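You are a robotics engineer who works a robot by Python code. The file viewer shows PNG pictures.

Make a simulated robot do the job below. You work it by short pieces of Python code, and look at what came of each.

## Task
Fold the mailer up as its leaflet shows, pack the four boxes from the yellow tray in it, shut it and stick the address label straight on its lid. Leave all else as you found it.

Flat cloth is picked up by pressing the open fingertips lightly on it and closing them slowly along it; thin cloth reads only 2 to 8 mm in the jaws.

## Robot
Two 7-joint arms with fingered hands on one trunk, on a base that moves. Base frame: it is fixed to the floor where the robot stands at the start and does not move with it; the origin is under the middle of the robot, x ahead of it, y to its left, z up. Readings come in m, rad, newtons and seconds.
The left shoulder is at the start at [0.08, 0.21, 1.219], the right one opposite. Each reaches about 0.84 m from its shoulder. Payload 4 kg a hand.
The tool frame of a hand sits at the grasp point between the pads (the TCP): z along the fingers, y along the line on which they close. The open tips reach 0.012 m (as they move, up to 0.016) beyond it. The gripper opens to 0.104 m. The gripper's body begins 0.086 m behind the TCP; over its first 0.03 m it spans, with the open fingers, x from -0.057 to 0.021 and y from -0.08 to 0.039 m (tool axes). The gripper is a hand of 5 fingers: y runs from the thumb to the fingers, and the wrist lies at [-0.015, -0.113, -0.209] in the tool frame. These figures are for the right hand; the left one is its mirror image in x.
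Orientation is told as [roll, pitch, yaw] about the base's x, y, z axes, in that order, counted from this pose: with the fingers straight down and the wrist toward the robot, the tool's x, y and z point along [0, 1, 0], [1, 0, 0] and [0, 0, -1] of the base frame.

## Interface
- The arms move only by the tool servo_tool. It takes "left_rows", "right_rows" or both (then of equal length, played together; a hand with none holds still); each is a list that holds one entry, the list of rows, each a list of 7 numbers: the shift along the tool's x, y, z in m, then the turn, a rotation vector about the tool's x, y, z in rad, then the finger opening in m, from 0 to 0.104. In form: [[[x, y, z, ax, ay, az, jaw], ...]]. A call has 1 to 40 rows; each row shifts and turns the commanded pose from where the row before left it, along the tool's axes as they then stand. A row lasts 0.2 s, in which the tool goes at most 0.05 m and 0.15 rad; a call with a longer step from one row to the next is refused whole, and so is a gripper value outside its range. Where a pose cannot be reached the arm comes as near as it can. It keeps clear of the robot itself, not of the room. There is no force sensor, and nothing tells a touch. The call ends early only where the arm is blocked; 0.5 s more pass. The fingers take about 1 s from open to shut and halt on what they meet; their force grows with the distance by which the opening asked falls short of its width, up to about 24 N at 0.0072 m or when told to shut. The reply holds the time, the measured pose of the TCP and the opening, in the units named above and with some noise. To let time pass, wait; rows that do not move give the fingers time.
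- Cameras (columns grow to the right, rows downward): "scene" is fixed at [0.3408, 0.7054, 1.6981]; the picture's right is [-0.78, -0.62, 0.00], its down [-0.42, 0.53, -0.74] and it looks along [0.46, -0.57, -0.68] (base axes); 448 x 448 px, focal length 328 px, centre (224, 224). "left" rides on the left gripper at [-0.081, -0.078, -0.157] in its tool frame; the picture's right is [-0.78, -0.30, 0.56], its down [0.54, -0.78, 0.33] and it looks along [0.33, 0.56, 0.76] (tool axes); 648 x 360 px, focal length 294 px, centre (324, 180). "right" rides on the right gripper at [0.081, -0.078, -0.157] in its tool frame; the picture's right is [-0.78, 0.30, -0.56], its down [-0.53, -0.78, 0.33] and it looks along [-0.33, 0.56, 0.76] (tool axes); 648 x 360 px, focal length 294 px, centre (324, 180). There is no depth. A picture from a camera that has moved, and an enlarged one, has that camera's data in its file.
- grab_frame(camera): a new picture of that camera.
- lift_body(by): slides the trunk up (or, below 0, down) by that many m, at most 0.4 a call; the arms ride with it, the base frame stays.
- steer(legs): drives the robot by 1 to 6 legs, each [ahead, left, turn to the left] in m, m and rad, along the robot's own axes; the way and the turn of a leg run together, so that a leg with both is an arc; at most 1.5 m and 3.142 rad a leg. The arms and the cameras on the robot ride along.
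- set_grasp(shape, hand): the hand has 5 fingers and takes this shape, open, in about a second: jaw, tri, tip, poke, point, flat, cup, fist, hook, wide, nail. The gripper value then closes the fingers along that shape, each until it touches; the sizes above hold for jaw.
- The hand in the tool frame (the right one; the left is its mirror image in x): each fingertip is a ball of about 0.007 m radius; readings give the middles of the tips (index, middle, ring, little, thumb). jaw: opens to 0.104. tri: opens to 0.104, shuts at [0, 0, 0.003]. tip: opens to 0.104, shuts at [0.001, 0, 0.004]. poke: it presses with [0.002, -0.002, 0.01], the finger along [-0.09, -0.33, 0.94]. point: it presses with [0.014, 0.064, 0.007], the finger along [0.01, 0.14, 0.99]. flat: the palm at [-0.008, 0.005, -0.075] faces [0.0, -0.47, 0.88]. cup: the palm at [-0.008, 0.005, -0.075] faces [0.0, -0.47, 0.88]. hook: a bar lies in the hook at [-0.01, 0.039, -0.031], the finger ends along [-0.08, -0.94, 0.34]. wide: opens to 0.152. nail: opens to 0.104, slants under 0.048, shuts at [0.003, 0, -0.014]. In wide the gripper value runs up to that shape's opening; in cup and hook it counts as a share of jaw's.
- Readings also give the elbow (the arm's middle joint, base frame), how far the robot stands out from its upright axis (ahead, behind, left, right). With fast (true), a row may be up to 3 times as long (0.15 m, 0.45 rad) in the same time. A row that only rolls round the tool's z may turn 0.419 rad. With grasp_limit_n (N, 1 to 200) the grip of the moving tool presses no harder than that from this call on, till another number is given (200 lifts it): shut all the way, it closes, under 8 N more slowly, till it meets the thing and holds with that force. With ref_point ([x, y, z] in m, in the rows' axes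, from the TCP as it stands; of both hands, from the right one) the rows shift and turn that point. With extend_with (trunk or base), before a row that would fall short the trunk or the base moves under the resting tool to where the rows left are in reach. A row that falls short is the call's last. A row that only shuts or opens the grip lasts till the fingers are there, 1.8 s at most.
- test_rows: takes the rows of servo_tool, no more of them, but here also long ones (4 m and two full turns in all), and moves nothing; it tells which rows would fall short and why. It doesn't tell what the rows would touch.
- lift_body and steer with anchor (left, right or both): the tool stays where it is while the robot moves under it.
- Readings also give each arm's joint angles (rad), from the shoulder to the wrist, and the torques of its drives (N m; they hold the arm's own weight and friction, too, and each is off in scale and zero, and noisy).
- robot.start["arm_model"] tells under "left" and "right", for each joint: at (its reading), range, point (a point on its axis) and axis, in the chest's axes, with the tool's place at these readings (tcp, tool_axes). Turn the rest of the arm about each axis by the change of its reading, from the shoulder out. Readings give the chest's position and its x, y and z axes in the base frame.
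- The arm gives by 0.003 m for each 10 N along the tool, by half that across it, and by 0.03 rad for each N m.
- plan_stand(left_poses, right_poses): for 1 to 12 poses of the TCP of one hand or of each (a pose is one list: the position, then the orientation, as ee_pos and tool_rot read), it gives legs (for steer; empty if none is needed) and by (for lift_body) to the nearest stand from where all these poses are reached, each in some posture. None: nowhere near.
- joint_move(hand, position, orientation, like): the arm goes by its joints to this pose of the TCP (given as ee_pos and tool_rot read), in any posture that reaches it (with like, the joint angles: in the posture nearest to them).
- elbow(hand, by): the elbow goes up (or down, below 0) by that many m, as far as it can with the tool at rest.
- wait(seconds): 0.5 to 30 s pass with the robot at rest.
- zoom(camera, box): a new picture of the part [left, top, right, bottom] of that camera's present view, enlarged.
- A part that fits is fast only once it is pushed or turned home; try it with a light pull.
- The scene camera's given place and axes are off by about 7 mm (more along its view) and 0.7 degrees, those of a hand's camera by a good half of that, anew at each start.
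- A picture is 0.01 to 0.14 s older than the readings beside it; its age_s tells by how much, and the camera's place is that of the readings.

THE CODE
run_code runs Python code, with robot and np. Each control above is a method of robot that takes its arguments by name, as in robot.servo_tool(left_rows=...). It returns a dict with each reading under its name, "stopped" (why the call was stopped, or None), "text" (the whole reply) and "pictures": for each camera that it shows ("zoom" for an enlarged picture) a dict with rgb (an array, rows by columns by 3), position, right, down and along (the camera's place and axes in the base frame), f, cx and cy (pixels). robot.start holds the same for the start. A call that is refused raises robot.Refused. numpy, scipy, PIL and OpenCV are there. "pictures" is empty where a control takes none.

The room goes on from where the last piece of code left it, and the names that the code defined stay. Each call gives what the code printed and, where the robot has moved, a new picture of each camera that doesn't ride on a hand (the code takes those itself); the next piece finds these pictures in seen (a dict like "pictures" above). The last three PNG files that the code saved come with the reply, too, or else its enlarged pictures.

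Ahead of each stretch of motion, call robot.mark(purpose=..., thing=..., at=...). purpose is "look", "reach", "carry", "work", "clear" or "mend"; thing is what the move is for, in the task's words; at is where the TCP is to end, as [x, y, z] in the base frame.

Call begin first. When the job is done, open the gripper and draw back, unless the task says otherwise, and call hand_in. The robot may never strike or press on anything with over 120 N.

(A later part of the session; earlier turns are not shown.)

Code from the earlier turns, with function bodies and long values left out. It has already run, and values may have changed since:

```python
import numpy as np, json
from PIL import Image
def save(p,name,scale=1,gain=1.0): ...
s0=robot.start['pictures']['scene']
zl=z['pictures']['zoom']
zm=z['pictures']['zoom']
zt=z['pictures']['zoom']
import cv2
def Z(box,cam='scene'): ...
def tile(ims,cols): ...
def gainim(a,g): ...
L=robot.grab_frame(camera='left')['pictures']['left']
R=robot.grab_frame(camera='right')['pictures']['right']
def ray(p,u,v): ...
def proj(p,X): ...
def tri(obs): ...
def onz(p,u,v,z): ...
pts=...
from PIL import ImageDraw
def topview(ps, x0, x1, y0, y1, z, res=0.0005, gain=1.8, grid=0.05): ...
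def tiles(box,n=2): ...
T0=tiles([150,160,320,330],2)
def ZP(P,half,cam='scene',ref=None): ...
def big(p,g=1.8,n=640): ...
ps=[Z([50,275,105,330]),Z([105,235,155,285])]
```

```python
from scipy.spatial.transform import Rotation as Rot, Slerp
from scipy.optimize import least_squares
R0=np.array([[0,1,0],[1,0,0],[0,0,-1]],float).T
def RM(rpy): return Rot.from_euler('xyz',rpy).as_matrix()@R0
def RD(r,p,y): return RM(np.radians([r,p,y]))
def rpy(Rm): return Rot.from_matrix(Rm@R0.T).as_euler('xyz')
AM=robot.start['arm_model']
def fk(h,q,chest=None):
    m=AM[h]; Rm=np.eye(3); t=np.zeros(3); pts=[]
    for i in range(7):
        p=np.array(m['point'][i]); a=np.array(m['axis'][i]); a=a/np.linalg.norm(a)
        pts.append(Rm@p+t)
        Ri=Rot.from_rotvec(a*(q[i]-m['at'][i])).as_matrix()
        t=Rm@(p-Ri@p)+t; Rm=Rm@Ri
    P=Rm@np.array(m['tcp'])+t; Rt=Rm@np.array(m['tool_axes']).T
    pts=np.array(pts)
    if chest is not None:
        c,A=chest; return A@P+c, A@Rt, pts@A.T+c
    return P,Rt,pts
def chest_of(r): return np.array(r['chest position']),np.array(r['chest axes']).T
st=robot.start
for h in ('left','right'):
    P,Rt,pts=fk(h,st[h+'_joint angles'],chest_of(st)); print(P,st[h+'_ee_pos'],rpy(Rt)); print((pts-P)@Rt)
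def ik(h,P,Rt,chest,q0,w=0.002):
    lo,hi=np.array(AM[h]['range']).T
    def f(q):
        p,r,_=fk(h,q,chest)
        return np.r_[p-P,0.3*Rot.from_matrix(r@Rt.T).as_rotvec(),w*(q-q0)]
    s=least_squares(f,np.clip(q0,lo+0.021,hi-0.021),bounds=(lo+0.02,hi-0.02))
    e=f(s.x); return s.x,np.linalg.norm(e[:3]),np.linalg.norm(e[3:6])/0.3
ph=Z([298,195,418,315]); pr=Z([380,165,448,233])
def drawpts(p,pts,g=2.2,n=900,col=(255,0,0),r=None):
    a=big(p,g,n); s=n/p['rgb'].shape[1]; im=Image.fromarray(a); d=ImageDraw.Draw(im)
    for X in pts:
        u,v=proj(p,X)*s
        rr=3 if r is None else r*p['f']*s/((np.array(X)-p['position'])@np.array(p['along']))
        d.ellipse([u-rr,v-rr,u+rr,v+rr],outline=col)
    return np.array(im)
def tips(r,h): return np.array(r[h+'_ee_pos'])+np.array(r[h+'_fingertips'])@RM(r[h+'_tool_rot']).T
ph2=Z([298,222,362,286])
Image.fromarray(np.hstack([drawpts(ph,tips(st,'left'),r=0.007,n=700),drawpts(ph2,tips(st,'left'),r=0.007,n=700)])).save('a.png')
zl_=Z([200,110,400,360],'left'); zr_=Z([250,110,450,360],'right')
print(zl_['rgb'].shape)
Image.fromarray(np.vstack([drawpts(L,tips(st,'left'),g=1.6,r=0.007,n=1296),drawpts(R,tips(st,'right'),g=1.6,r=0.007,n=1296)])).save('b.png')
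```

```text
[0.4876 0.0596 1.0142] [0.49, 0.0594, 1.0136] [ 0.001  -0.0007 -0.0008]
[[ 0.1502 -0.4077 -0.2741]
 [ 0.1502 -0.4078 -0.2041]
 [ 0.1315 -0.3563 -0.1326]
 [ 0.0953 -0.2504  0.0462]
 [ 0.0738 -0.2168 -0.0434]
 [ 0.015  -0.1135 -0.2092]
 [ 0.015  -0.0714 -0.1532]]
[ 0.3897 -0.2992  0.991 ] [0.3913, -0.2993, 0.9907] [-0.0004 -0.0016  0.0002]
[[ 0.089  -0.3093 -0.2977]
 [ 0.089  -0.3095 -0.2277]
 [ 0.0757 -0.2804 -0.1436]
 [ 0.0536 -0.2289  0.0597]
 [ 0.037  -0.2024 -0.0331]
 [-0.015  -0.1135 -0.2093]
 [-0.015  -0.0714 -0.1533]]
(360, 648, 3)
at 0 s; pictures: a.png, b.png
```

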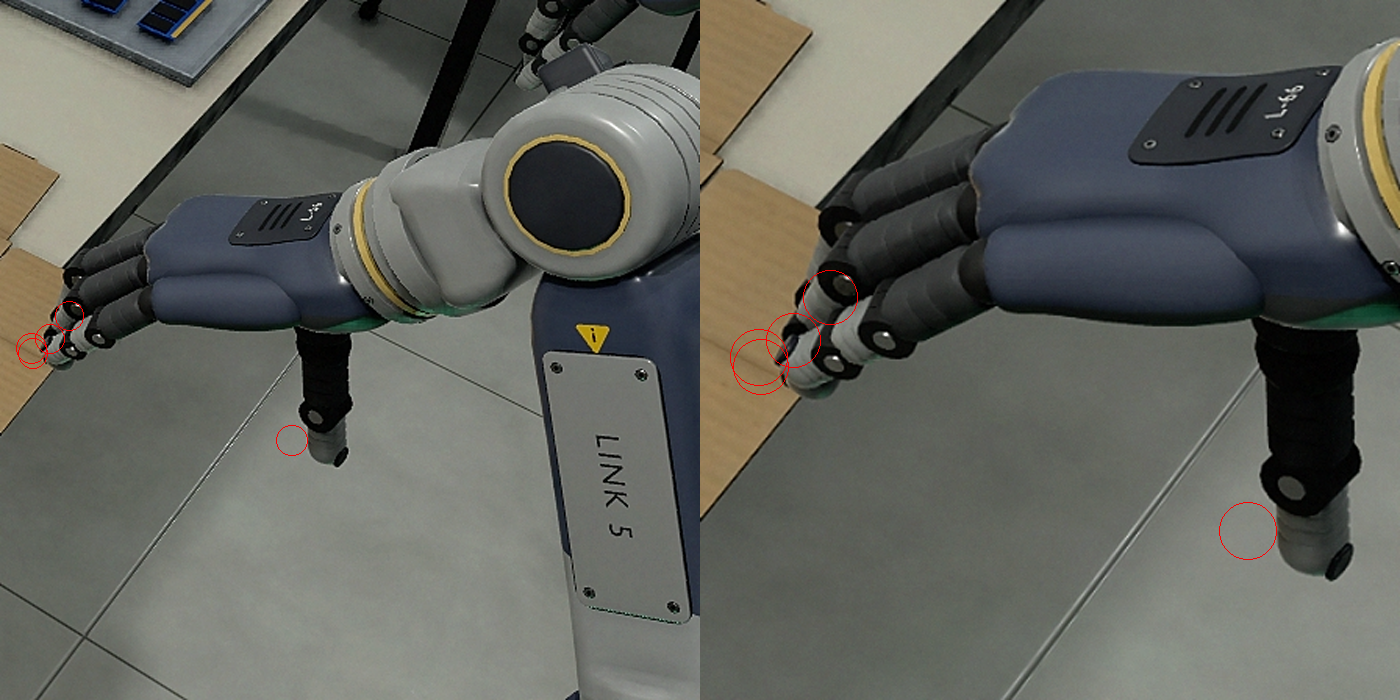

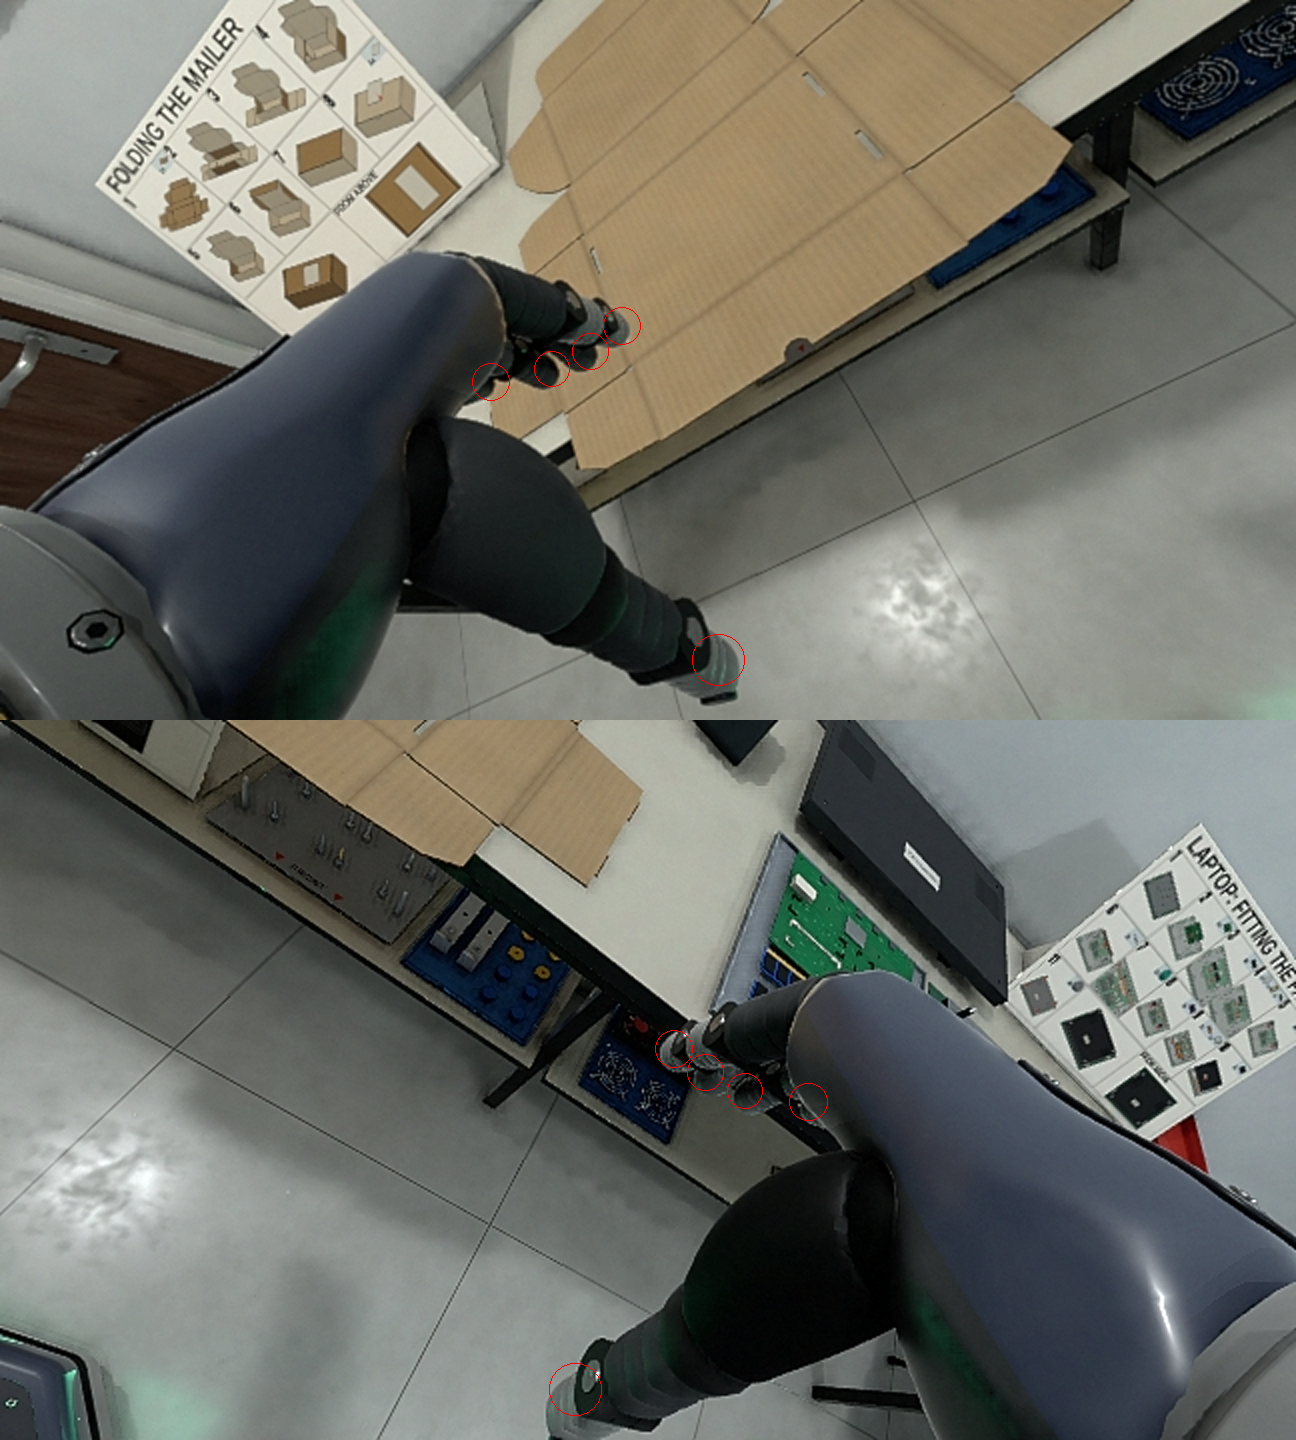

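```python
def gridim(p,g=1.8,n=600,step=50,pts=None,r=0.007):
    a=drawpts(p,pts if pts is not None else [],g,n,r=r); im=Image.fromarray(a); d=ImageDraw.Draw(im)
    for u in range(0,a.shape[1],step): d.line([(u,0),(u,6)],fill=(255,255,0)); d.text((u+2,6),str(u),fill=(255,255,0))
    for v in range(0,a.shape[0],step): d.line([(0,v),(6,v)],fill=(255,255,0)); d.text((8,v),str(v),fill=(255,255,0))
    return np.array(im)
tl=tips(st,'left'); tr=tips(st,'right')
fa=ZP(tl[4],55,'left',L); 
def ZH(cam,ref,P,hw=54):
    u,v=proj(ref,P); hh=hw*360/648
    u=min(max(u,hw),648-hw); v=min(max(v,hh),360-hh)
    return Z([int(u-hw),int(v-hh),int(u+hw),int(v+hh)],cam)
FT={'Lth':ZH('left',L,tl[4]),'Lfi':ZH('left',L,tl[1]),'Rth':ZH('right',R,tr[4]),'Rfi':ZH('right',R,tr[1])}
Image.fromarray(tile([gridim(FT[k],2.5,648,pts=tl if k[0]=='L' else tr) for k in FT],2)).save('a.png')
FS={'Lth':ZP(tl[4],12),'Lfi':ZP(tl[1],12),'Rfi':ZP(tr[1],12),'Rth':ZP(tr[4],12)}
Image.fromarray(tile([gridim(FS[k],2.5,448,pts=tl if k[0]=='L' else tr) for k in FS],2)).save('b.png')
# sharp tiles of the hand cameras' views of the blank
def htiles(cam,boxes): return [Z(b,cam) for b in boxes]
TL=htiles('left',[[240,0,456,120],[400,0,616,120],[240,115,456,235],[380,60,596,180]])
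TR=htiles('right',[[110,0,326,120]])
```

```text
Traceback (most recent call last):
  File "code7", line 7, in <module>
    fa=ZP(tl[4],55,'left',L);
  File "code5", line 4, in ZP
    u,v=proj(ref,P); return Z([int(u-half),int(v-half),int(u+half),int(v+half)],cam)
                            ~^^^^^^^^^^^^^^^^^^^^^^^^^^^^^^^^^^^^^^^^^^^^^^^^^^^^^^^
  File "code2", line 3, in Z
    return robot.zoom(camera=cam,box=box)['pictures']['zoom']
           ~~~~~~~~~~^^^^^^^^^^^^^^^^^^^^
Refused: 385 is not a number from 0 to 360
at 0 s; pictures: none, as the robot has not moved
```

```python
def ZH(cam,ref,P,hw=54):
    u,v=proj(ref,P); hh=hw*360/648
    u=min(max(u,hw),648-hw); v=min(max(v,hh),360-hh)
    return Z([int(u-hw),int(v-hh),int(u+hw),int(v+hh)],cam)
FT={'Lth':ZH('left',L,tl[4]),'Lfi':ZH('left',L,tl[1]),'Rth':ZH('right',R,tr[4]),'Rfi':ZH('right',R,tr[1])}
Image.fromarray(tile([gridim(FT[k],2.5,648,pts=tl if k[0]=='L' else tr) for k in FT],2)).save('a.png')
FS={'Lth':ZP(tl[4],12),'Lfi':ZP(tl[1],12),'Rfi':ZP(tr[1],12),'Rth':ZP(tr[4],12)}
Image.fromarray(tile([gridim(FS[k],2.5,448,pts=tl if k[0]=='L' else tr) for k in FS],2)).save('b.png')
def htiles(cam,boxes): return [Z(b,cam) for b in boxes]
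TL=htiles('left',[[240,0,456,120],[400,0,616,120],[240,115,456,235],[380,60,596,180]])
TR=htiles('right',[[110,0,326,120]])
```

```text
at 0 s; pictures: a.png, b.png
```

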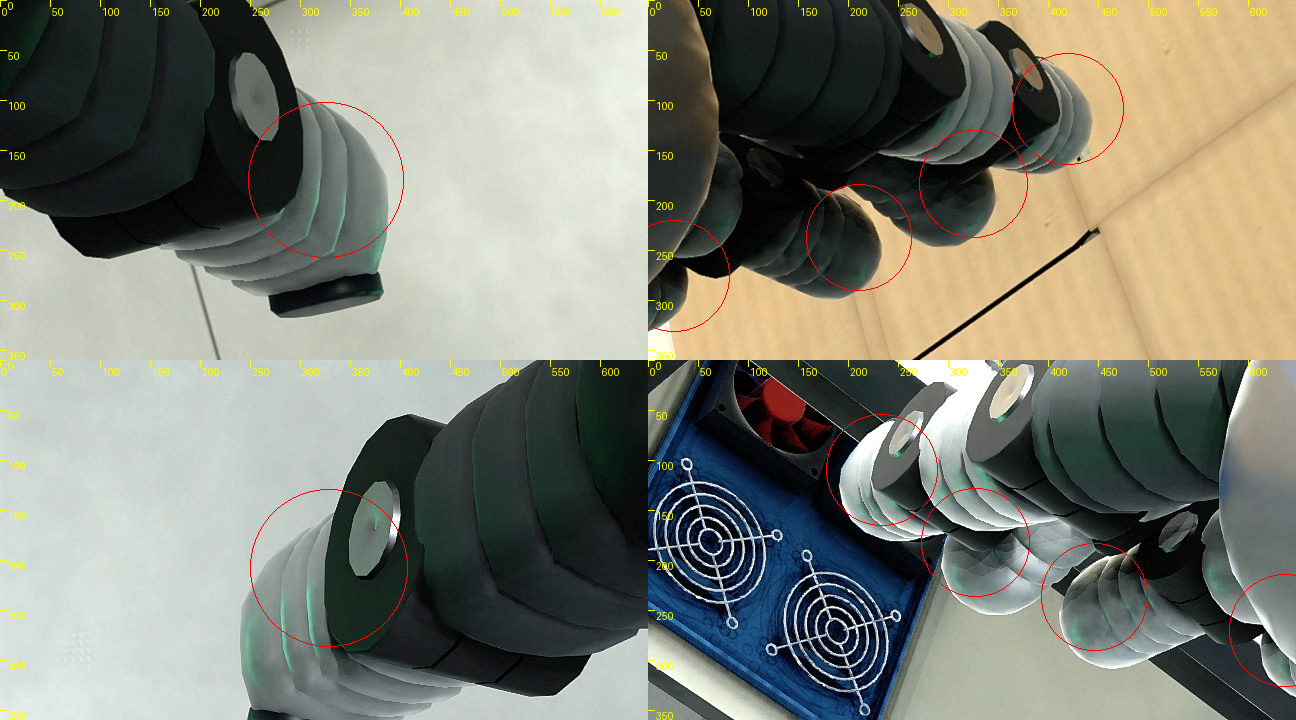

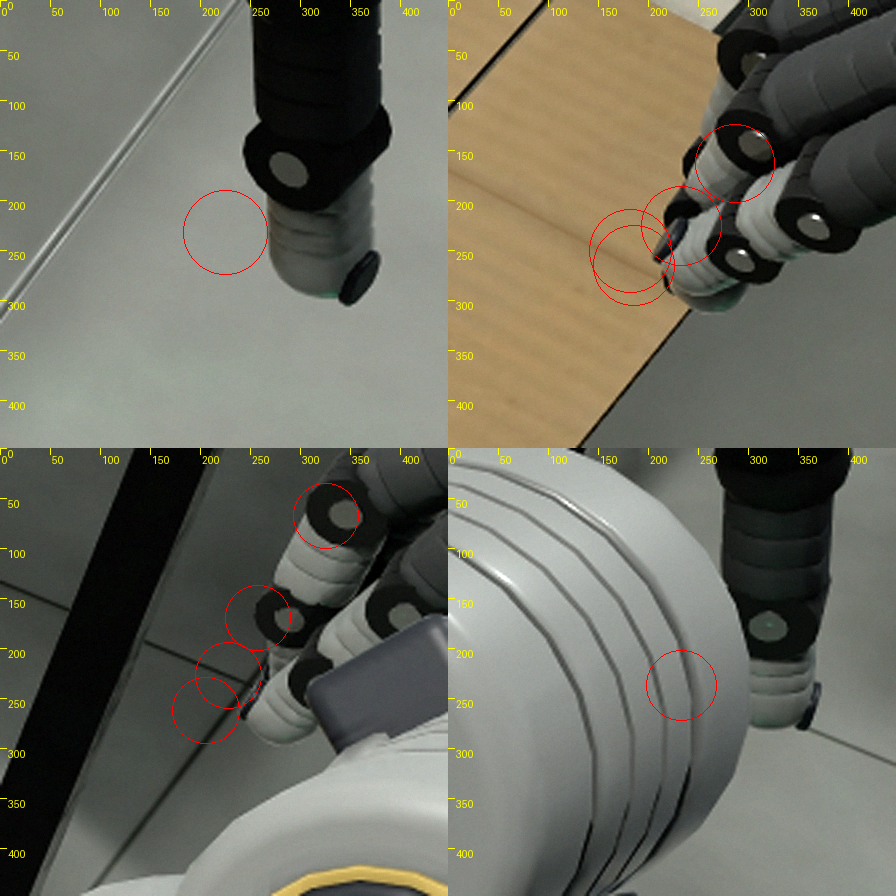

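```python
def rect(p,c,half,z,res=0.0004):
    xs=c[0]+np.arange(half,-half,-res); ys=c[1]+np.arange(half,-half,-res)
    X,Y=np.meshgrid(xs,ys,indexing='ij'); P=np.stack([X,Y,np.full_like(X,z)],-1)
    uv=proj(p,P).astype(np.float32); h,w=p['rgb'].shape[:2]
    ok=((uv[...,0]>1)&(uv[...,0]<w-1)&(uv[...,1]>1)&(uv[...,1]<h-1)).mean()
    g=cv2.cvtColor(p['rgb'],cv2.COLOR_RGB2LAB).astype(np.float32)
    return cv2.remap(g,uv[...,0]-0.5,uv[...,1]-0.5,cv2.INTER_LINEAR),ok
def best(ps,c,half,z):
    o=[(rect(p,c,half,z)[1],p['f'],i) for i,p in enumerate(ps)]; o.sort(reverse=True); return ps[o[0][2]],o[0][0]
def px2(c,r): return np.array([1.18-r*0.0005,0.36-c*0.0005])
feats=[px2(*a) for a in [(897,745),(897,800),(897,917),(897,972),(420,745),(420,800),(905,1023),(410,1023),(905,692),(410,692),(658,1160),(258,1135),(1057,1027),(1059,695),(1218,1010),(1218,710),(297,290),(297,405),(427,543),(887,543),(258,583),(430,232),(256,1022)]]
corr=[]
for c in feats:
    ps_,ok=best(T0+[zm],c,0.012,0.814)
    tpl=rect(ps_,c,0.012,0.814)[0]; row={'c':c,'scene':(ps_,)+tuple(proj(ps_,np.r_[c,0.814]))}
    for cam,TT in (('left',TL),('right',TR)):
        p,ok=best(TT,c,0.028,0.814)
        if ok<0.8: continue
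        im=rect(p,c,0.028,0.814)[0]
        f=lambda a: cv2.GaussianBlur(np.dstack([a[...,0]*0.5,a[...,2]]),(0,0),2.0)
        m=cv2.matchTemplate(f(im),f(tpl),cv2.TM_CCOEFF_NORMED); i,j=np.unravel_index(m.argmax(),m.shape)
        d=np.array([0.016-i*0.0004,0.016-j*0.0004])
        print(c,cam,d,round(float(m.max()),2),round(ok,2))
        if m.max()>0.7: row[cam]=(p,)+tuple(proj(p,np.r_[c+d,0.814]))
    corr.append(row)
```

```text
[ 0.8075 -0.0885] left [0.0088 0.0032] 0.91 1.0
[ 0.78   -0.0885] left [0.0096 0.0028] 0.83 1.0
[ 0.7215 -0.0885] left [0.0104 0.002 ] 0.88 1.0
[ 0.694  -0.0885] left [0.0104 0.0028] 0.82 1.0
[0.8075 0.15  ] left [ 0.0048 -0.0012] 0.87 0.94
[0.78 0.15] left [ 0.0052 -0.0004] 0.8 1.0
[ 0.6685 -0.0925] left [0.0108 0.0016] 0.96 1.0
[ 0.6685 -0.0925] right [ 0.0044 -0.0076] 0.95 0.9
[0.6685 0.155 ] left [ 0.0072 -0.0036] 0.95 1.0
[ 0.834  -0.0925] left [0.008  0.0032] 0.97 1.0
[0.6   0.031] left [ 0.0104 -0.0012] 0.9 1.0
[ 0.6665 -0.1685] left [0.0116 0.002 ] 0.93 1.0
[ 0.6665 -0.1685] right [ 0.0044 -0.0084] 0.84 1.0
[ 0.675 -0.249] right [ 0.0048 -0.0068] 0.9 1.0
[1.035  0.2115] left [ 0.006 -0.016] 0.64 1.0
[0.9775 0.2115] left [-0.002  -0.0036] 0.79 1.0
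[0.9085 0.1465] left [ 0.0028 -0.0004] 0.96 1.0
[ 0.9085 -0.0835] left [0.0056 0.0032] 0.62 0.92
[0.8885 0.231 ] left [ 0.0024 -0.0044] 0.86 0.89
[1.064 0.145] left [ 0.0004 -0.0012] 0.87 1.0
[0.669 0.232] left [ 0.006  -0.0072] 0.88 1.0
at 0 s; pictures: none, as the robot has not moved
```

```python
CAL={'scene':np.zeros(6),'left':np.zeros(6),'right':np.zeros(6)}
def fix(p,cam,c=None):
    c=CAL[cam] if c is None else c
    A=np.array([p['right'],p['down'],p['along']]).T
    q=dict(p); q['position']=np.array(p['position'])+A@c[:3]
    B=A@Rot.from_rotvec(c[3:]).as_matrix()
    q['right'],q['down'],q['along']=B.T; return q
corr=[r for r in corr if ('left' in r or 'right' in r) and r['c'][0]<1.03 and not (abs(r['c'][0]-0.9775)<1e-3)]
fobs=[('left',FT['Lfi'],tl[0],389,119),('left',FT['Lfi'],tl[1],296,193),('left',FT['Lfi'],tl[2],181,245),
      ('right',FT['Rfi'],tr[0],245,127),('right',FT['Rfi'],tr[1],346,201),('right',FT['Rfi'],tr[2],463,255),
      ('scene',FS['Lfi'],tl[1],257,270),('scene',FS['Rfi'],tr[0],282,263),('scene',FS['Lth'],tl[4]-[0.002,0,0],312,255),('scene',FS['Rth'],tr[4]-[0.002,0,0],329,248)]
cams=['scene','left','right']
def resid(x):
    C={c:x[6*i:6*i+6] for i,c in enumerate(cams)}; z=x[18]; r=[]
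    r+=list(C['scene']/[0.004,0.004,0.008,0.008,0.008,0.008])
    for c in cams[1:]: r+=list(C[c]/[0.0022,0.0022,0.004,0.0045,0.0045,0.0045])
    for row in corr:
        p,u,v=row['scene']; X=onz(fix(p,'scene',C['scene']),u,v,z)
        for c in cams[1:]:
            if c in row:
                p,u,v=row[c]; r+=list((onz(fix(p,c,C[c]),u,v,z)-X)[:2]/0.001)
    for c,p,X,u,v in fobs:
        o,d=ray(fix(p,c,C[c]),u,v); e=(X-o)-d*((X-o)@d); r+=list(e/0.002)
    return np.array(r)
s=least_squares(resid,np.r_[np.zeros(18),0.814],loss='soft_l1')
cov=np.linalg.inv(s.jac.T@s.jac)
for i,c in enumerate(cams): CAL[c]=s.x[6*i:6*i+6]; print(c,CAL[c])
ZT=s.x[18]; print('z',ZT,np.sqrt(cov[18,18]),np.round(resid(s.x),1))
def S(p): return fix(p,'scene')
old=lambda c,r: proj(s0,np.r_[px2(c,r),0.814])
for n,a in dict(LF=(408,1021),RF=(908,1021),LB=(408,696),RB=(908,696),notch=(658,1171),lidL=(430,547),lidR=(886,547),tuckL=(430,230),end=(658,92),sideL=(97,860),sideR=(1218,860),edgeL=(100,1068),edgeR=(1200,1102)).items():
    print(n,onz(S(s0),*old(*a),ZT))
```

```text
scene [-0.0004  0.0005  0.0114  0.0016 -0.0063 -0.0017]
left [ 0.0038 -0.0005 -0.0025  0.0012  0.0003  0.0079]
right [-0.0014 -0.0017  0.0019  0.0018 -0.0019 -0.0013]
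z 0.8057948051716215 0.003248085183854099 [-0.1  0.1  1.4  0.2 -0.8 -0.2  1.7 -0.2 -0.6  0.3  0.1  1.8 -0.6 -0.8  0.5  0.4 -0.4 -0.3  0.2  0.3  0.6  0.1  0.5 -0.2  0.   0.9  0.   0.7 -0.   1.9 -0.1
 -0.2  0.1  1.6 -0.  -0.  -0.3 -0.   0.1  0.3 -0.5 -1.2 -0.2 -0.7 -0.  -0.7 -0.4  0.3  0.3 -1.6 -0.1 -1.8  0.1 -0.1  0.   0.  -0.1 -0.  -0.1 -0.2 -0.2  0.1
 -0.2  0.2  0.   0.2 -0.1  0.   0.   0.  -1.  -2.7  2.2  0.2  0.5 -0.6  0.5  0.5 -0.4  0.1  0.3 -0.4]
LF [0.6812 0.1519 0.8058]
RF [ 0.6826 -0.0981  0.8058]
LB [0.8442 0.1525 0.8058]
RB [ 0.8455 -0.0977  0.8058]
notch [0.6068 0.0266 0.8058]
lidL [0.919  0.1418 0.8058]
lidR [ 0.9203 -0.0865  0.8058]
tuckL [1.0783 0.1424 0.8058]
end [1.1482 0.0284 0.8058]
sideL [0.7611 0.3079 0.8058]
sideR [ 0.7642 -0.2529  0.8058]
edgeL [0.6568 0.3059 0.8058]
edgeR [ 0.6429 -0.2442  0.8058]
at 0 s; pictures: none, as the robot has not moved
```

```python
TH=np.array([0,-0.06,0.002])
def at(tip,Rm,off): return np.array(tip,float)-Rm@np.array(off)
def rotv(axis,deg): 
    a=np.array(axis,float); return Rot.from_rotvec(a/np.linalg.norm(a)*np.radians(deg)).as_matrix()
def margin(h,q):
    lo,hi=np.array(AM[h]['range']).T; m=np.minimum(q-lo,hi-q); return m.min(),int(m.argmin())+1
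poses={
 'Lhold':('left',[0.775,0.085,0.817],RD(0,0,-60)),
 'Rf0':('right',[0.625,-0.04,0.805],RD(0,-60,0)),
 'Rf1':('right',[0.715,-0.04,0.852],RD(0,10,0)),
 'Rpull':('right',[0.595,-0.04,0.85],RD(0,-15,0)),
 'Rhold':('right',[0.68,-0.0,0.817],RD(0,0,0)),
}
Rb=RD(0,-52,-90); poses['Lb0']=('left',at([0.845,0.125,0.815],Rb,TH),Rb)
Rb=rotv([0,1,0],-50)@RD(0,-60,-90); poses['Lb1']=('left',at([0.745,0.125,0.875],Rb,TH),Rb)
for b in (0.12,0.18,0.24):
  for dz in (0,-0.08,-0.16):
    ch=(np.array([b,0,1.218+dz]),np.eye(3)); o=[]
    for k,(h,P,Rm) in poses.items():
        q,ep,er=ik(h,np.array(P),Rm,ch,np.array(AM[h]['at']))
        m,j=margin(h,q); o.append('%s %.3f/%.2f m%.2f(j%d)'%(k,ep,er,m,j))
    print(b,dz,' | '.join(o))
```

```text
0.12 0 Lhold 0.000/0.00 m0.50(j4) | Rf0 0.000/0.00 m1.08(j2) | Rf1 0.000/0.00 m0.61(j6) | Rpull 0.000/0.00 m0.77(j4) | Rhold 0.000/0.00 m0.78(j6) | Lb0 0.089/0.23 m0.02(j4) | Lb1 0.003/0.01 m0.02(j4)
0.12 -0.08 Lhold 0.000/0.00 m0.61(j6) | Rf0 0.000/0.00 m0.74(j2) | Rf1 0.000/0.00 m0.41(j6) | Rpull 0.000/0.00 m0.61(j6) | Rhold 0.000/0.00 m0.55(j6) | Lb0 0.070/0.18 m0.02(j4) | Lb1 0.000/0.00 m0.02(j6)
0.12 -0.16 Lhold 0.000/0.00 m0.44(j6) | Rf0 0.000/0.00 m0.79(j4) | Rf1 0.000/0.00 m0.23(j6) | Rpull 0.000/0.00 m0.31(j6) | Rhold 0.000/0.00 m0.34(j6) | Lb0 0.056/0.15 m0.02(j4) | Lb1 0.000/0.00 m0.02(j6)
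0.18 0 Lhold 0.000/0.00 m0.66(j6) | Rf0 0.000/0.00 m0.75(j2) | Rf1 0.000/0.00 m0.50(j6) | Rpull 0.000/0.00 m0.62(j4) | Rhold 0.000/0.00 m0.69(j6) | Lb0 0.056/0.15 m0.02(j4) | Lb1 0.000/0.00 m0.02(j6)
0.18 -0.08 Lhold 0.000/0.00 m0.47(j6) | Rf0 0.000/0.00 m0.61(j2) | Rf1 0.000/0.00 m0.28(j6) | Rpull 0.000/0.00 m0.45(j4) | Rhold 0.000/0.00 m0.45(j6) | Lb0 0.036/0.09 m0.02(j4) | Lb1 0.000/0.00 m0.02(j6)
0.18 -0.16 Lhold 0.000/0.00 m0.30(j6) | Rf0 0.000/0.00 m0.48(j2) | Rf1 0.000/0.00 m0.08(j6) | Rpull 0.000/0.00 m0.20(j6) | Rhold 0.000/0.00 m0.22(j6) | Lb0 0.021/0.06 m0.02(j4) | Lb1 0.000/0.00 m0.02(j6)
0.24 0 Lhold 0.000/0.00 m0.58(j6) | Rf0 0.000/0.00 m0.59(j2) | Rf1 0.000/0.00 m0.42(j6) | Rpull 0.000/0.00 m0.50(j4) | Rhold 0.000/0.00 m0.63(j6) | Lb0 0.024/0.06 m0.02(j4) | Lb1 0.000/0.00 m0.02(j6)
0.24 -0.08 Lhold 0.000/0.00 m0.37(j6) | Rf0 0.000/0.00 m0.45(j2) | Rf1 0.000/0.00 m0.17(j6) | Rpull 0.000/0.00 m0.32(j4) | Rhold 0.000/0.00 m0.36(j6) | Lb0 0.002/0.01 m0.02(j4) | Lb1 0.000/0.00 m0.02(j6)
0.24 -0.16 Lhold 0.000/0.00 m0.18(j6) | Rf0 0.000/0.00 m0.32(j2) | Rf1 0.000/0.00 m0.02(j6) | Rpull 0.000/0.00 m0.09(j6) | Rhold 0.000/0.00 m0.10(j6) | Lb0 0.000/0.00 m0.10(j6) | Lb1 0.000/0.00 m0.02(j6)
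at 0 s; pictures: none, as the robot has not moved
```

```python
def frame(z,y):
    z=np.array(z,float); z/=np.linalg.norm(z); y=np.array(y,float); y=y-z*(y@z); y/=np.linalg.norm(y)
    return np.array([np.cross(y,z),y,z]).T
def dirv(yaw,down): 
    a,t=np.radians([yaw,down]); return np.array([np.cos(a)*np.cos(t),np.sin(a)*np.cos(t),-np.sin(t)])
FL=np.array([0.011,0.059,0.004]); FR=np.array([-0.011,0.059,0.004])
def interp(A,B,n):
    sl=Slerp([0,1],Rot.from_matrix([A[1],B[1]])); return [(np.array(A[0])+(np.array(B[0])-np.array(A[0]))*t,sl(t).as_matrix()) for t in np.linspace(0,1,n+1)[1:]]
def track(h,seq,ch,q0,n=5,pr=True):
    q=np.array(q0); prev=fk(h,q,ch)[:2]; out=[]
    for k,P,Rm in seq:
        worst=(0,0); mm=(9,0)
        for p,r in interp(prev,(P,Rm),n):
            q,ep,er=ik(h,p,r,ch,q); worst=max(worst,(ep,er)); mm=min(mm,margin(h,q))
        prev=(P,Rm); out.append('%s %.3f m%.2f(j%d)'%(k,worst[0],*mm))
        if pr: print(out[-1],q,fk(h,q,ch)[2][[3,5]].ravel())
    return out
def chs(x,y,yaw,dz): return (np.array([x,y,1.218+dz]),rotv([0,0,1],yaw))
Rm_=frame(dirv(-55,25),[1,0.5,-0.2]); R0_=frame(dirv(-80,12),[0,0,-1]); R1_=frame(dirv(-85,15),[1,0,-0.3])
seq=[('hold',np.array([0.775,0.085,0.817]),RD(0,0,-60)),('mid',np.array([0.78,0.22,0.95]),Rm_),('pre',at([0.83,0.25,0.82],R0_,FL),R0_),('in',at([0.845,0.125,0.82],R0_,FL),R0_),('up',at([0.745,0.125,0.875],R1_,FL),R1_)]
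for c in [(0.2,0,0,-0.05),(0.24,0.08,0,-0.05)]:
    print(c); track('left',seq,chs(*c),AM['left']['at'])
    track('right',[(k,np.array(v[1]),v[2]) for k,v in poses.items() if v[0]=='right'],chs(*c),AM['right']['at'])
```

```text
(0.2, 0, 0, -0.05)
hold 0.000 m0.24(j6) [-0.0385  0.6751 -0.009   1.1814  0.5386 -1.4857 -0.9437] [0.4496 0.2042 0.9218 0.7313 0.1908 1.0262]
mid 0.000 m0.54(j6) [-0.1106  0.3055  0.5178  1.7966  0.5627 -1.1298  0.6743] [0.3501 0.1926 0.877  0.5767 0.3109 1.0353]
pre 0.000 m0.23(j6) [ 0.2695  1.1291  0.5039  0.4581  0.234  -1.748   1.313 ] [0.5344 0.2716 1.0246 0.7961 0.4193 1.0331]
in 0.000 m0.26(j6) [-0.0079  1.0415  0.5255  0.6399  0.265  -1.6831  1.5067] [0.5278 0.1986 1.0023 0.8111 0.2943 1.0331]
up 0.000 m0.30(j6) [-0.2348  0.1413  0.6155  1.7298  1.0246 -1.3498  0.442 ] [0.3007 0.1933 0.8689 0.561  0.305  0.9697]
Rf0 0.000 m0.19(j4) [ 0.6731 -0.6509 -0.7375  1.5345 -0.1527  0.6459 -0.2899] [ 0.1181 -0.0992  0.9383  0.387  -0.055   0.8113]
Rf1 0.018 m0.02(j1) [ 1.8475 -1.1319 -1.6381  1.6146 -0.9983 -1.1558 -0.3068] [ 0.3325  0.0569  1.0396  0.6134 -0.0451  1.0726]
Rpull 0.000 m0.05(j2) [ 1.0482 -0.969  -1.1741  2.1068 -0.6999 -0.6917 -0.2083] [ 0.1361 -0.0004  1.0045  0.4312 -0.055   1.0227]
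Rhold 0.000 m0.07(j2) [ 1.6342 -1.0822 -1.4754  1.6569 -0.9338 -0.8969 -0.2365] [ 0.2746  0.0572  1.0291  0.5665 -0.015   1.0263]
(0.24, 0.08, 0, -0.05)
hold 0.000 m0.23(j6) [-0.1859  0.5864 -0.0788  1.3229  0.4878 -1.4327 -0.7339] [0.465  0.2645 0.9076 0.7313 0.1908 1.0262]
mid 0.000 m0.57(j4) [-0.2111  0.104   0.3065  1.994   0.3643 -0.9911  0.9957] [0.3286 0.2821 0.8678 0.5767 0.3109 1.0353]
pre 0.000 m0.13(j6) [ 0.0554  0.8583  0.4445  0.9592  0.3904 -1.8735  1.5083] [0.5331 0.2939 0.9589 0.7961 0.4193 1.0331]
in 0.000 m0.16(j6) [-0.1966  0.8493  0.4316  0.9711  0.3972 -1.709   1.7073] [0.5253 0.2408 0.9569 0.8111 0.2943 1.0331]
up 0.000 m0.35(j6) [-0.3512 -0.0736  0.3883  1.9075  0.9654 -1.0415  0.6363] [0.2773 0.2974 0.8702 0.561  0.305  0.9697]
Rf0 0.000 m0.18(j4) [ 0.0453 -0.6369 -0.2845  1.6774  0.259   0.6784 -0.3941] [ 0.1239 -0.1262  0.9382  0.387  -0.055   0.8113]
Rf1 0.018 m0.02(j1) [ 1.8475 -1.0466 -1.5709  1.8621 -0.8278 -1.2622 -0.5456] [ 0.3694  0.126   1.0182  0.6153 -0.0385  1.0716]
Rpull 0.000 m0.05(j1) [ 0.9908 -1.0029 -0.8344  2.3332 -0.1722 -0.7385 -0.6584] [ 0.1627  0.0802  1.0179  0.4312 -0.055   1.0228]
Rhold 0.000 m0.08(j2) [ 1.6044 -1.0736 -1.304   1.9304 -0.672  -0.9619 -0.5911] [ 0.3073  0.1374  1.0297  0.5665 -0.015   1.0263]
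at 0 s; pictures: none, as the robot has not moved
```

```python
from scipy.interpolate import PchipInterpolator
ST={'r':robot.start}
CMD={h:[np.array(st[h+'_ee_pos']),RM(st[h+'_tool_rot']),0.104] for h in ('left','right')}
HS=('left','right')
def sync(h=None):
    r=ST['r']
    for k in ([h] if h else HS): CMD[k][0]=np.array(r[k+'_ee_pos']); CMD[k][1]=RM(r[k+'_tool_rot'])
def dense(start,wps,smooth=True):
    # wps: (P,R,jaw); returns fine samples along the way
    W=[start]; 
    for w in wps:
        w=list(w)+[None]*(3-len(w)); W.append([np.array(w[0],float) if w[0] is not None else W[-1][0], w[1] if w[1] is not None else W[-1][1], w[2] if w[2] is not None else W[-1][2]])
    return W
def cost(a,b,v,w,g):
    return max(np.linalg.norm(b[0]-a[0])/v,Rot.from_matrix(a[1].T@b[1]).magnitude()/w,abs(b[2]-a[2])/g,1e-4)
def sample(W,v,w,g=0.02,n=None,ease=True,smooth=True):
    t=np.r_[0,np.cumsum([cost(W[i],W[i+1],v,w,g) for i in range(len(W)-1)])]
    if n is None: n=max(1,int(np.ceil(t[-1]*1.0))+(2 if ease and t[-1]>2 else 0))
    u=np.linspace(0,1,n+1)[1:]
    if ease and n>4:
        wt=np.ones(n); wt[0]=0.5; wt[-1]=0.35; wt[-2]=0.75; u=np.cumsum(wt)/wt.sum()
    tt=np.clip(u*t[-1],0,t[-1]); Ps=np.array([x[0] for x in W])
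    Pf=PchipInterpolator(t,Ps)(tt) if (smooth and len(W)>2) else np.array([np.interp(tt,t,Ps[:,i]) for i in range(3)]).T
    Rs=Slerp(t,Rot.from_matrix([x[1] for x in W]))(tt).as_matrix(); J=np.interp(tt,t,[x[2] for x in W])
    return [[Pf[i],Rs[i],float(J[i])] for i in range(n)]
def torows(start,seq):
    rows=[]; P,Rm=start[0],start[1]
    for p,r,j in seq:
        rows.append([float(x) for x in np.r_[Rm.T@(p-P),Rot.from_matrix(Rm.T@r).as_rotvec(),j]]); P,Rm=p,r
    return rows
def plan(left=None,right=None,v=0.035,w=0.13,smooth=True,g=0.02):
    Ws={h:dense(CMD[h],x) for h,x in (('left',left),('right',right)) if x}
    n=max(len(sample(W,v,w,g,smooth=smooth)) for W in Ws.values())
    while True:
        sq={h:sample(W,v,w,g,n=n,smooth=smooth) for h,W in Ws.items()}
        rw={h:np.array(torows(CMD[h],s)) for h,s in sq.items()}
        if all(np.linalg.norm(r[:,:3],axis=1).max()<0.0495 and np.linalg.norm(r[:,3:6],axis=1).max()<0.149 for r in rw.values()): return sq
        n+=1
def test(**kw):
    sq=plan(**kw); r=robot.test_rows(**{h+'_rows':[torows(CMD[h],s[:40])] for h,s in sq.items()}); print(len(list(sq.values())[0]),'rows;',r['text'])
def report(hs=HS):
    r=ST['r']
    for h in hs:
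        P=np.array(r[h+'_ee_pos']); Rm=RM(r[h+'_tool_rot'])
        print(h,'P',P,'err mm',np.round((P-CMD[h][0])*1000,1),'rot err deg',np.round(np.degrees(Rot.from_matrix(Rm@CMD[h][1].T).as_rotvec()),1),'gap',r[h+'_finger_gap'],'q',np.round(r[h+'_joint angles'],2),'tq',np.round(r[h+'_joint torques'],1))
    if r['stopped']: print('STOPPED',r['stopped'],r['text'][:600])
def run(sq,quiet=False,**kw):
    n=len(list(sq.values())[0])
    for i in range(0,n,40):
        r=robot.servo_tool(**{h+'_rows':[torows(CMD[h],s[i:i+40])] for h,s in sq.items()},**kw); ST['r']=r
        for h,s in sq.items(): CMD[h]=[x.copy() if hasattr(x,'copy') else x for x in s[i:i+40][-1]]
        if r['stopped']:
            report(list(sq)); 
            for h in sq: sync(h)
            raise RuntimeError('stopped')
    if not quiet: report(list(sq))
    return r
def go(left=None,right=None,v=0.035,w=0.13,smooth=True,g=0.02,quiet=False,**kw):
    return run(plan(left,right,v,w,smooth,g),quiet,**kw)
def mark(p,t,a): robot.mark(purpose=p,thing=t,at=[round(float(x),3) for x in a])
def G(cam): 
    p=robot.grab_frame(camera=cam)['pictures'][cam]; return fix(p,cam)
def Zc(cam,P,hw,ref=None):
    ref=ref or G(cam); W_,H_=(448,448) if cam=='scene' else (648,360); hh=hw*H_/W_
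    u,v=proj(ref,P); u=min(max(u,hw),W_-hw); v=min(max(v,hh),H_-hh)
    return fix(Z([int(u-hw),int(v-hh),int(u+hw),int(v+hh)],cam),cam)
SC=S(s0)
mark('reach','mailer',[0.67,0.06,1.01])
r=robot.steer(legs=[[0.18,0,0]]); ST['r']=r; print(r['text']); sync()
```

```text
clock: 2.2
left_ee_pos: [0.6685, 0.0588, 1.0142]
left_tool_rot: [0.001, 0.005, -0.002]
left_finger_gap: 0.1037
left_shape: jaw
left_fingertips: [[-0.0064, 0.0583, 0.0023], [0.0111, 0.0592, 0.0044], [0.028, 0.0601, 0.0006], [0.043, 0.0561, -0.0189], [0.0003, -0.0584, 0.0025]]
left_joint angles: [-0.347, 0.654, -0.105, 1.873, -0.215, -1.923, 0.312]
left_joint torques: [0.78, 9.72, -0.52, 4.22, -0.45, 0.71, -0.04]
left_elbow: [0.4166, 0.156, 0.9691]
right_ee_pos: [0.5709, -0.2995, 0.9907]
right_tool_rot: [0.002, 0.001, -0.001]
right_finger_gap: 0.1035
right_shape: jaw
right_fingertips: [[0.0066, 0.0581, 0.0026], [-0.0103, 0.0587, 0.0042], [-0.0275, 0.0596, 0.0], [-0.0432, 0.0569, -0.0193], [0.0001, -0.0597, 0.0016]]
right_joint angles: [0.426, 0.367, 0.066, 2.25, 0.297, -2.014, -0.284]
right_joint torques: [0.81, 6.42, -0.04, 2.76, 0.26, 1.16, -0.02]
right_elbow: [0.3394, -0.2472, 0.9305]
trunk travel left (down, up): [-0.594, 0.246]
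robot x, y, heading: [0.1814, -0.0026, 0.002]
stands out: [0.566, 0.27, 0.292, 0.362]
chest position: [0.1823, -0.0021, 1.2179]
chest axes: [[1.0, -0.0016, -0.0022], [0.0016, 1.0, 0.0006], [0.0022, -0.0006, 1.0]]
at 2 s; pictures: scene
```

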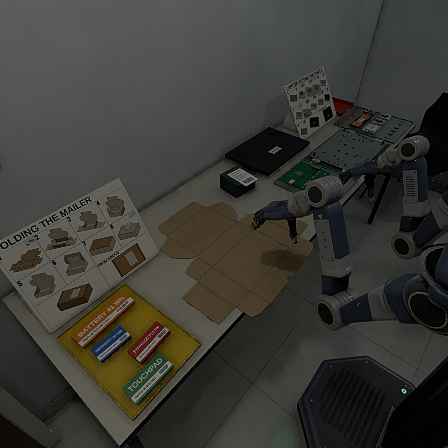

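```python
L1=[Z(b,'left') for b in ([216,0,432,120],[400,0,616,120],[300,100,516,220],[400,200,616,320])]+[robot.grab_frame(camera='left')['pictures']['left']]
R1=[robot.grab_frame(camera='right')['pictures']['right']]+[Z(b,'right') for b in ([0,0,216,120],[150,0,366,120],[0,100,216,220])]
XF,YC=0.682,0.027
def Rfork(phi):
    pit=np.interp(phi,[0,90,130],[-65,0,12]); return RD(0,pit,0)@rotv([0,1,0],18)
print(Rfork(0)[:,2],Rfork(90)[:,2])
RH=RD(0,0,-60)
lw=[([0.755,0.08,0.90],RD(0,0,-40),0.104),([0.775,0.085,ZT+0.011+0.012],RH,0.104)]
rw=[([0.555,-0.16,0.885],RD(0,-35,8),0.06),([0.583,-0.05,0.808],Rfork(0),0.034)]
test(left=lw,right=rw)
```

```text
[ 0.8619  0.309  -0.4019] [ 0.      0.309  -0.9511]
12 rows; every row is in reach
left fingertips at the last pose, as now bent (base frame): [[0.799, 0.032, 0.826], [0.814, 0.04, 0.825], [0.83, 0.047, 0.829], [0.841, 0.058, 0.848], [0.746, 0.136, 0.827]]
right fingertips at the last pose, as now bent (base frame): [[0.607, -0.043, 0.86], [0.613, -0.059, 0.858], [0.615, -0.077, 0.858], [0.602, -0.097, 0.862], [0.559, -0.05, 0.754]]
at 2 s; pictures: scene, 051_zoom.png, 052_zoom.png, 053_zoom.png
```

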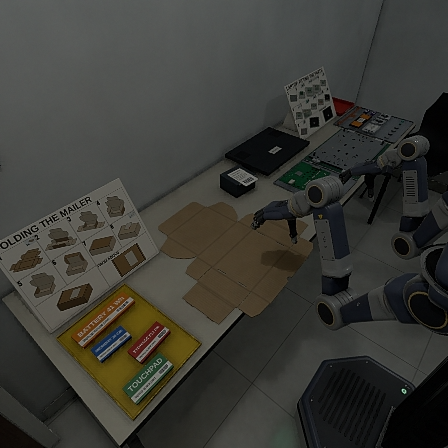

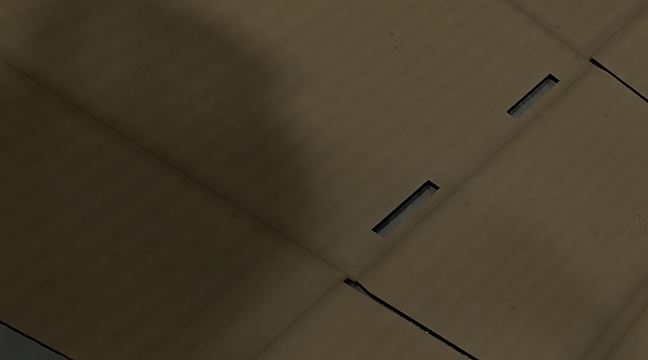

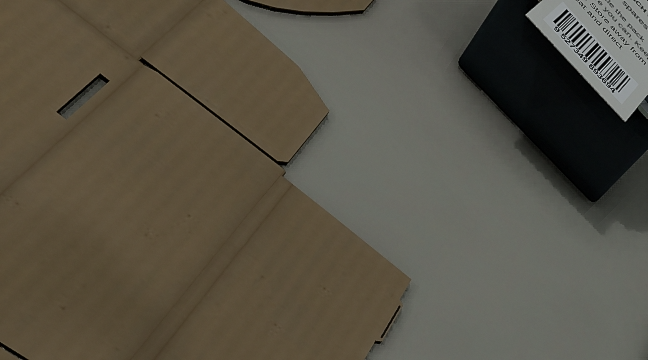

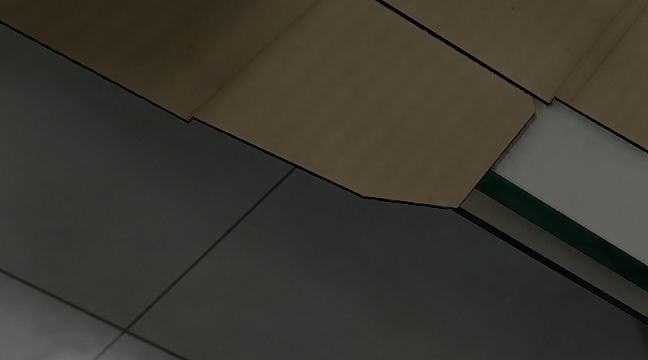

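```python
mark('reach','mailer front wall',rw[-1][0])
go(left=lw,right=rw)
def raw(cam): return robot.grab_frame(camera=cam)['pictures'][cam]
L2=[raw('left')]+[Z(b,'left') for b in ([216,0,432,120],[400,0,616,120],[300,100,516,220],[400,200,616,320])]
R2=[raw('right')]
Image.fromarray(np.hstack([gainim(L2[0]['rgb'],1.4),gainim(R2[0]['rgb'],1.4)])).save('a.png')
def match(TT,cam,z):
    out=[]
    for c in feats:
        ps_,ok=best(T0+[zm],c,0.012,0.814)
        uv=proj(ps_,np.r_[c,0.814]); X=onz(S(ps_),*uv,z)
        tpl=rect(S(ps_),X[:2],0.012,z)[0]
        FTT=[fix(p,cam) for p in TT]; o=[(rect(p,X[:2],0.02,z)[1]>0.95,p['f'],i) for i,p in enumerate(FTT)]; o.sort(reverse=True)
        if not o[0][0] or ((X-FTT[o[0][2]]['position'])@FTT[o[0][2]]['along'])<0.05: continue
        p=FTT[o[0][2]]; im=rect(p,X[:2],0.02,z)[0]
        f=lambda a: cv2.GaussianBlur(np.dstack([a[...,0]*0.5,a[...,2]]),(0,0),2.0)
        m=cv2.matchTemplate(f(im),f(tpl),cv2.TM_CCOEFF_NORMED); i,j=np.unravel_index(m.argmax(),m.shape)
        d=np.array([0.008-i*0.0004,0.008-j*0.0004])
        if m.max()>0.8 and abs(d).max()<0.0075:
            out.append({'c':c,'scene':(ps_,)+tuple(uv),cam:(TT[o[0][2]],)+tuple(proj(p,np.r_[X[:2]+d,z]))}); print(cam,X[:2],d,round(float(m.max()),2))
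    return out
new=match(L1,'left',ZT)+match(R1,'right',ZT)+match(L2,'left',ZT)+match(R2,'right',ZT)
```

```text
left P [0.7766 0.0851 0.8303] err mm [1.6 0.1 1.5] rot err deg [-0.1 -0.3  0.1] gap 0.1037 q [-0.02  0.7  -0.04  1.02  0.57 -1.36 -1.02] tq [ 1.5 12.4  0.1  6.5  0.7  0.5 -0.1]
right P [ 0.5814 -0.0506  0.8078] err mm [-1.6 -0.6 -0.2] rot err deg [ 0.1 -0.  -0.3] gap 0.0333 q [-0.71 -0.37  0.    1.32  0.55  0.96 -0.31] tq [ 0.5  0.3  0.1  4.8 -0.3  1.5 -0. ]
left [ 0.7934 -0.0923] [ 0.0004 -0.0012] 0.86
left [ 0.7347 -0.0925] [ 0.0012 -0.0012] 0.87
left [0.8196 0.1464] [ 0.0004 -0.0004] 0.85
left [ 0.6816 -0.0966] [ 0.0004 -0.0016] 0.86
left [ 0.8475 -0.0962] [ 0.     -0.0012] 0.98
left [0.8462 0.1516] [ 0.     -0.0016] 0.96
left [ 0.8465 -0.1732] [ 0.     -0.0024] 0.97
left [1.0773 0.1424] [-0.0004 -0.0032] 0.87
right [ 0.8209 -0.0922] [0.    0.002] 0.9
right [ 0.7934 -0.0923] [0.     0.0028] 0.91
right [ 0.7347 -0.0925] [0.    0.002] 0.9
right [ 0.7071 -0.0926] [-0.0004  0.0032] 0.89
right [ 0.6816 -0.0966] [-0.0004  0.0004] 0.91
right [ 0.8475 -0.0962] [0.     0.0008] 0.97
right [ 0.68   -0.1726] [-0.0004 -0.0016] 0.93
right [ 0.8465 -0.1732] [ 0.0008 -0.0032] 0.87
right [ 0.689  -0.2531] [ 0.     -0.0012] 0.97
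right [ 0.8394 -0.2528] [ 0.0012 -0.0004] 0.97
left [ 0.8209 -0.0922] [-0.0008  0.0008] 0.98
left [ 0.7934 -0.0923] [-0.0008  0.0008] 0.98
left [ 0.7347 -0.0925] [-0.0008  0.0012] 0.99
left [ 0.8475 -0.0962] [-0.0012  0.0008] 0.97
at 5 s; pictures: scene, a.png
```

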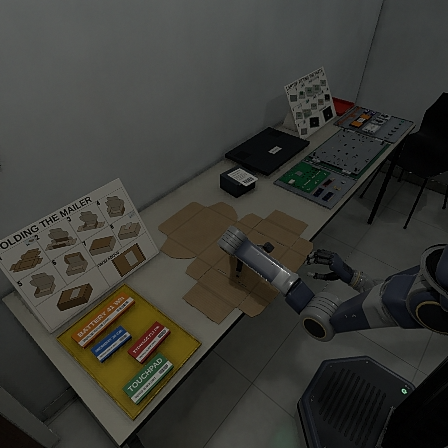

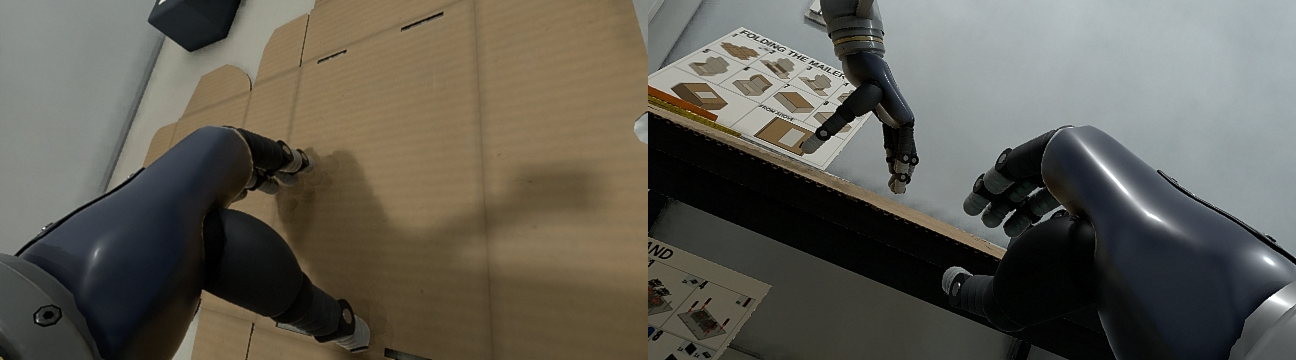

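```python
corr+=new
s=least_squares(resid,s.x,loss='soft_l1'); cov=np.linalg.inv(s.jac.T@s.jac)
for i,c in enumerate(cams): CAL[c]=s.x[6*i:6*i+6]; print(c,CAL[c])
ZT=s.x[18]; print('z',ZT,np.sqrt(cov[18,18])); SC=S(s0)
for n,a in dict(LF=(408,1021),RF=(908,1021),LB=(408,696),RB=(908,696),notch=(658,1171),end=(658,92),edgeL=(100,1068),edgeR=(1200,1102)).items():
    print(n,onz(SC,*old(*a),ZT))
def overlay(p,lines=(),pts=(),g=1.8,n=900,r=0.007,ticks=True):
    a=gridim(p,g,n,100,pts=list(pts),r=r) if ticks else drawpts(p,list(pts),g,n,r=r)
    s_=n/p['rgb'].shape[1]; im=Image.fromarray(a); d=ImageDraw.Draw(im)
    for ln in lines:
        ln=np.array(ln)
        if (((ln-p['position'])@p['along'])<0.02).any(): continue
        d.line([tuple(x) for x in proj(p,ln)*s_],fill=(0,255,255),width=1)
    return np.array(im)
p=Zc('right',[0.65,0.03,0.81],120)
r=ST['r']
Image.fromarray(overlay(p,[[[0.607,-0.098,ZT],[0.607,0.152,ZT]],[[0.845,-0.098,ZT],[0.845,0.152,ZT]]],list(tips(r,'left'))+list(tips(r,'right')),n=1200)).save('a.png')
print(p['position'])
```

```text
scene [-0.0047  0.0022  0.01    0.0032 -0.0033 -0.0012]
left [ 0.0023 -0.0004 -0.0028  0.0017  0.002   0.0097]
right [-0.0017 -0.0017  0.0047  0.0016 -0.0014  0.0006]
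z 0.8052024380905596 0.0013686704981346423
LF [0.6822 0.1525 0.8052]
RF [ 0.6832 -0.0985  0.8052]
LB [0.8454 0.1527 0.8052]
RB [ 0.8465 -0.0984  0.8052]
notch [0.6074 0.027  0.8052]
end [1.1499 0.0275 0.8052]
edgeL [0.658  0.307  0.8052]
edgeR [ 0.6431 -0.2452  0.8052]
[ 0.3962 -0.0178  0.8122]
at 5 s; pictures: a.png
```

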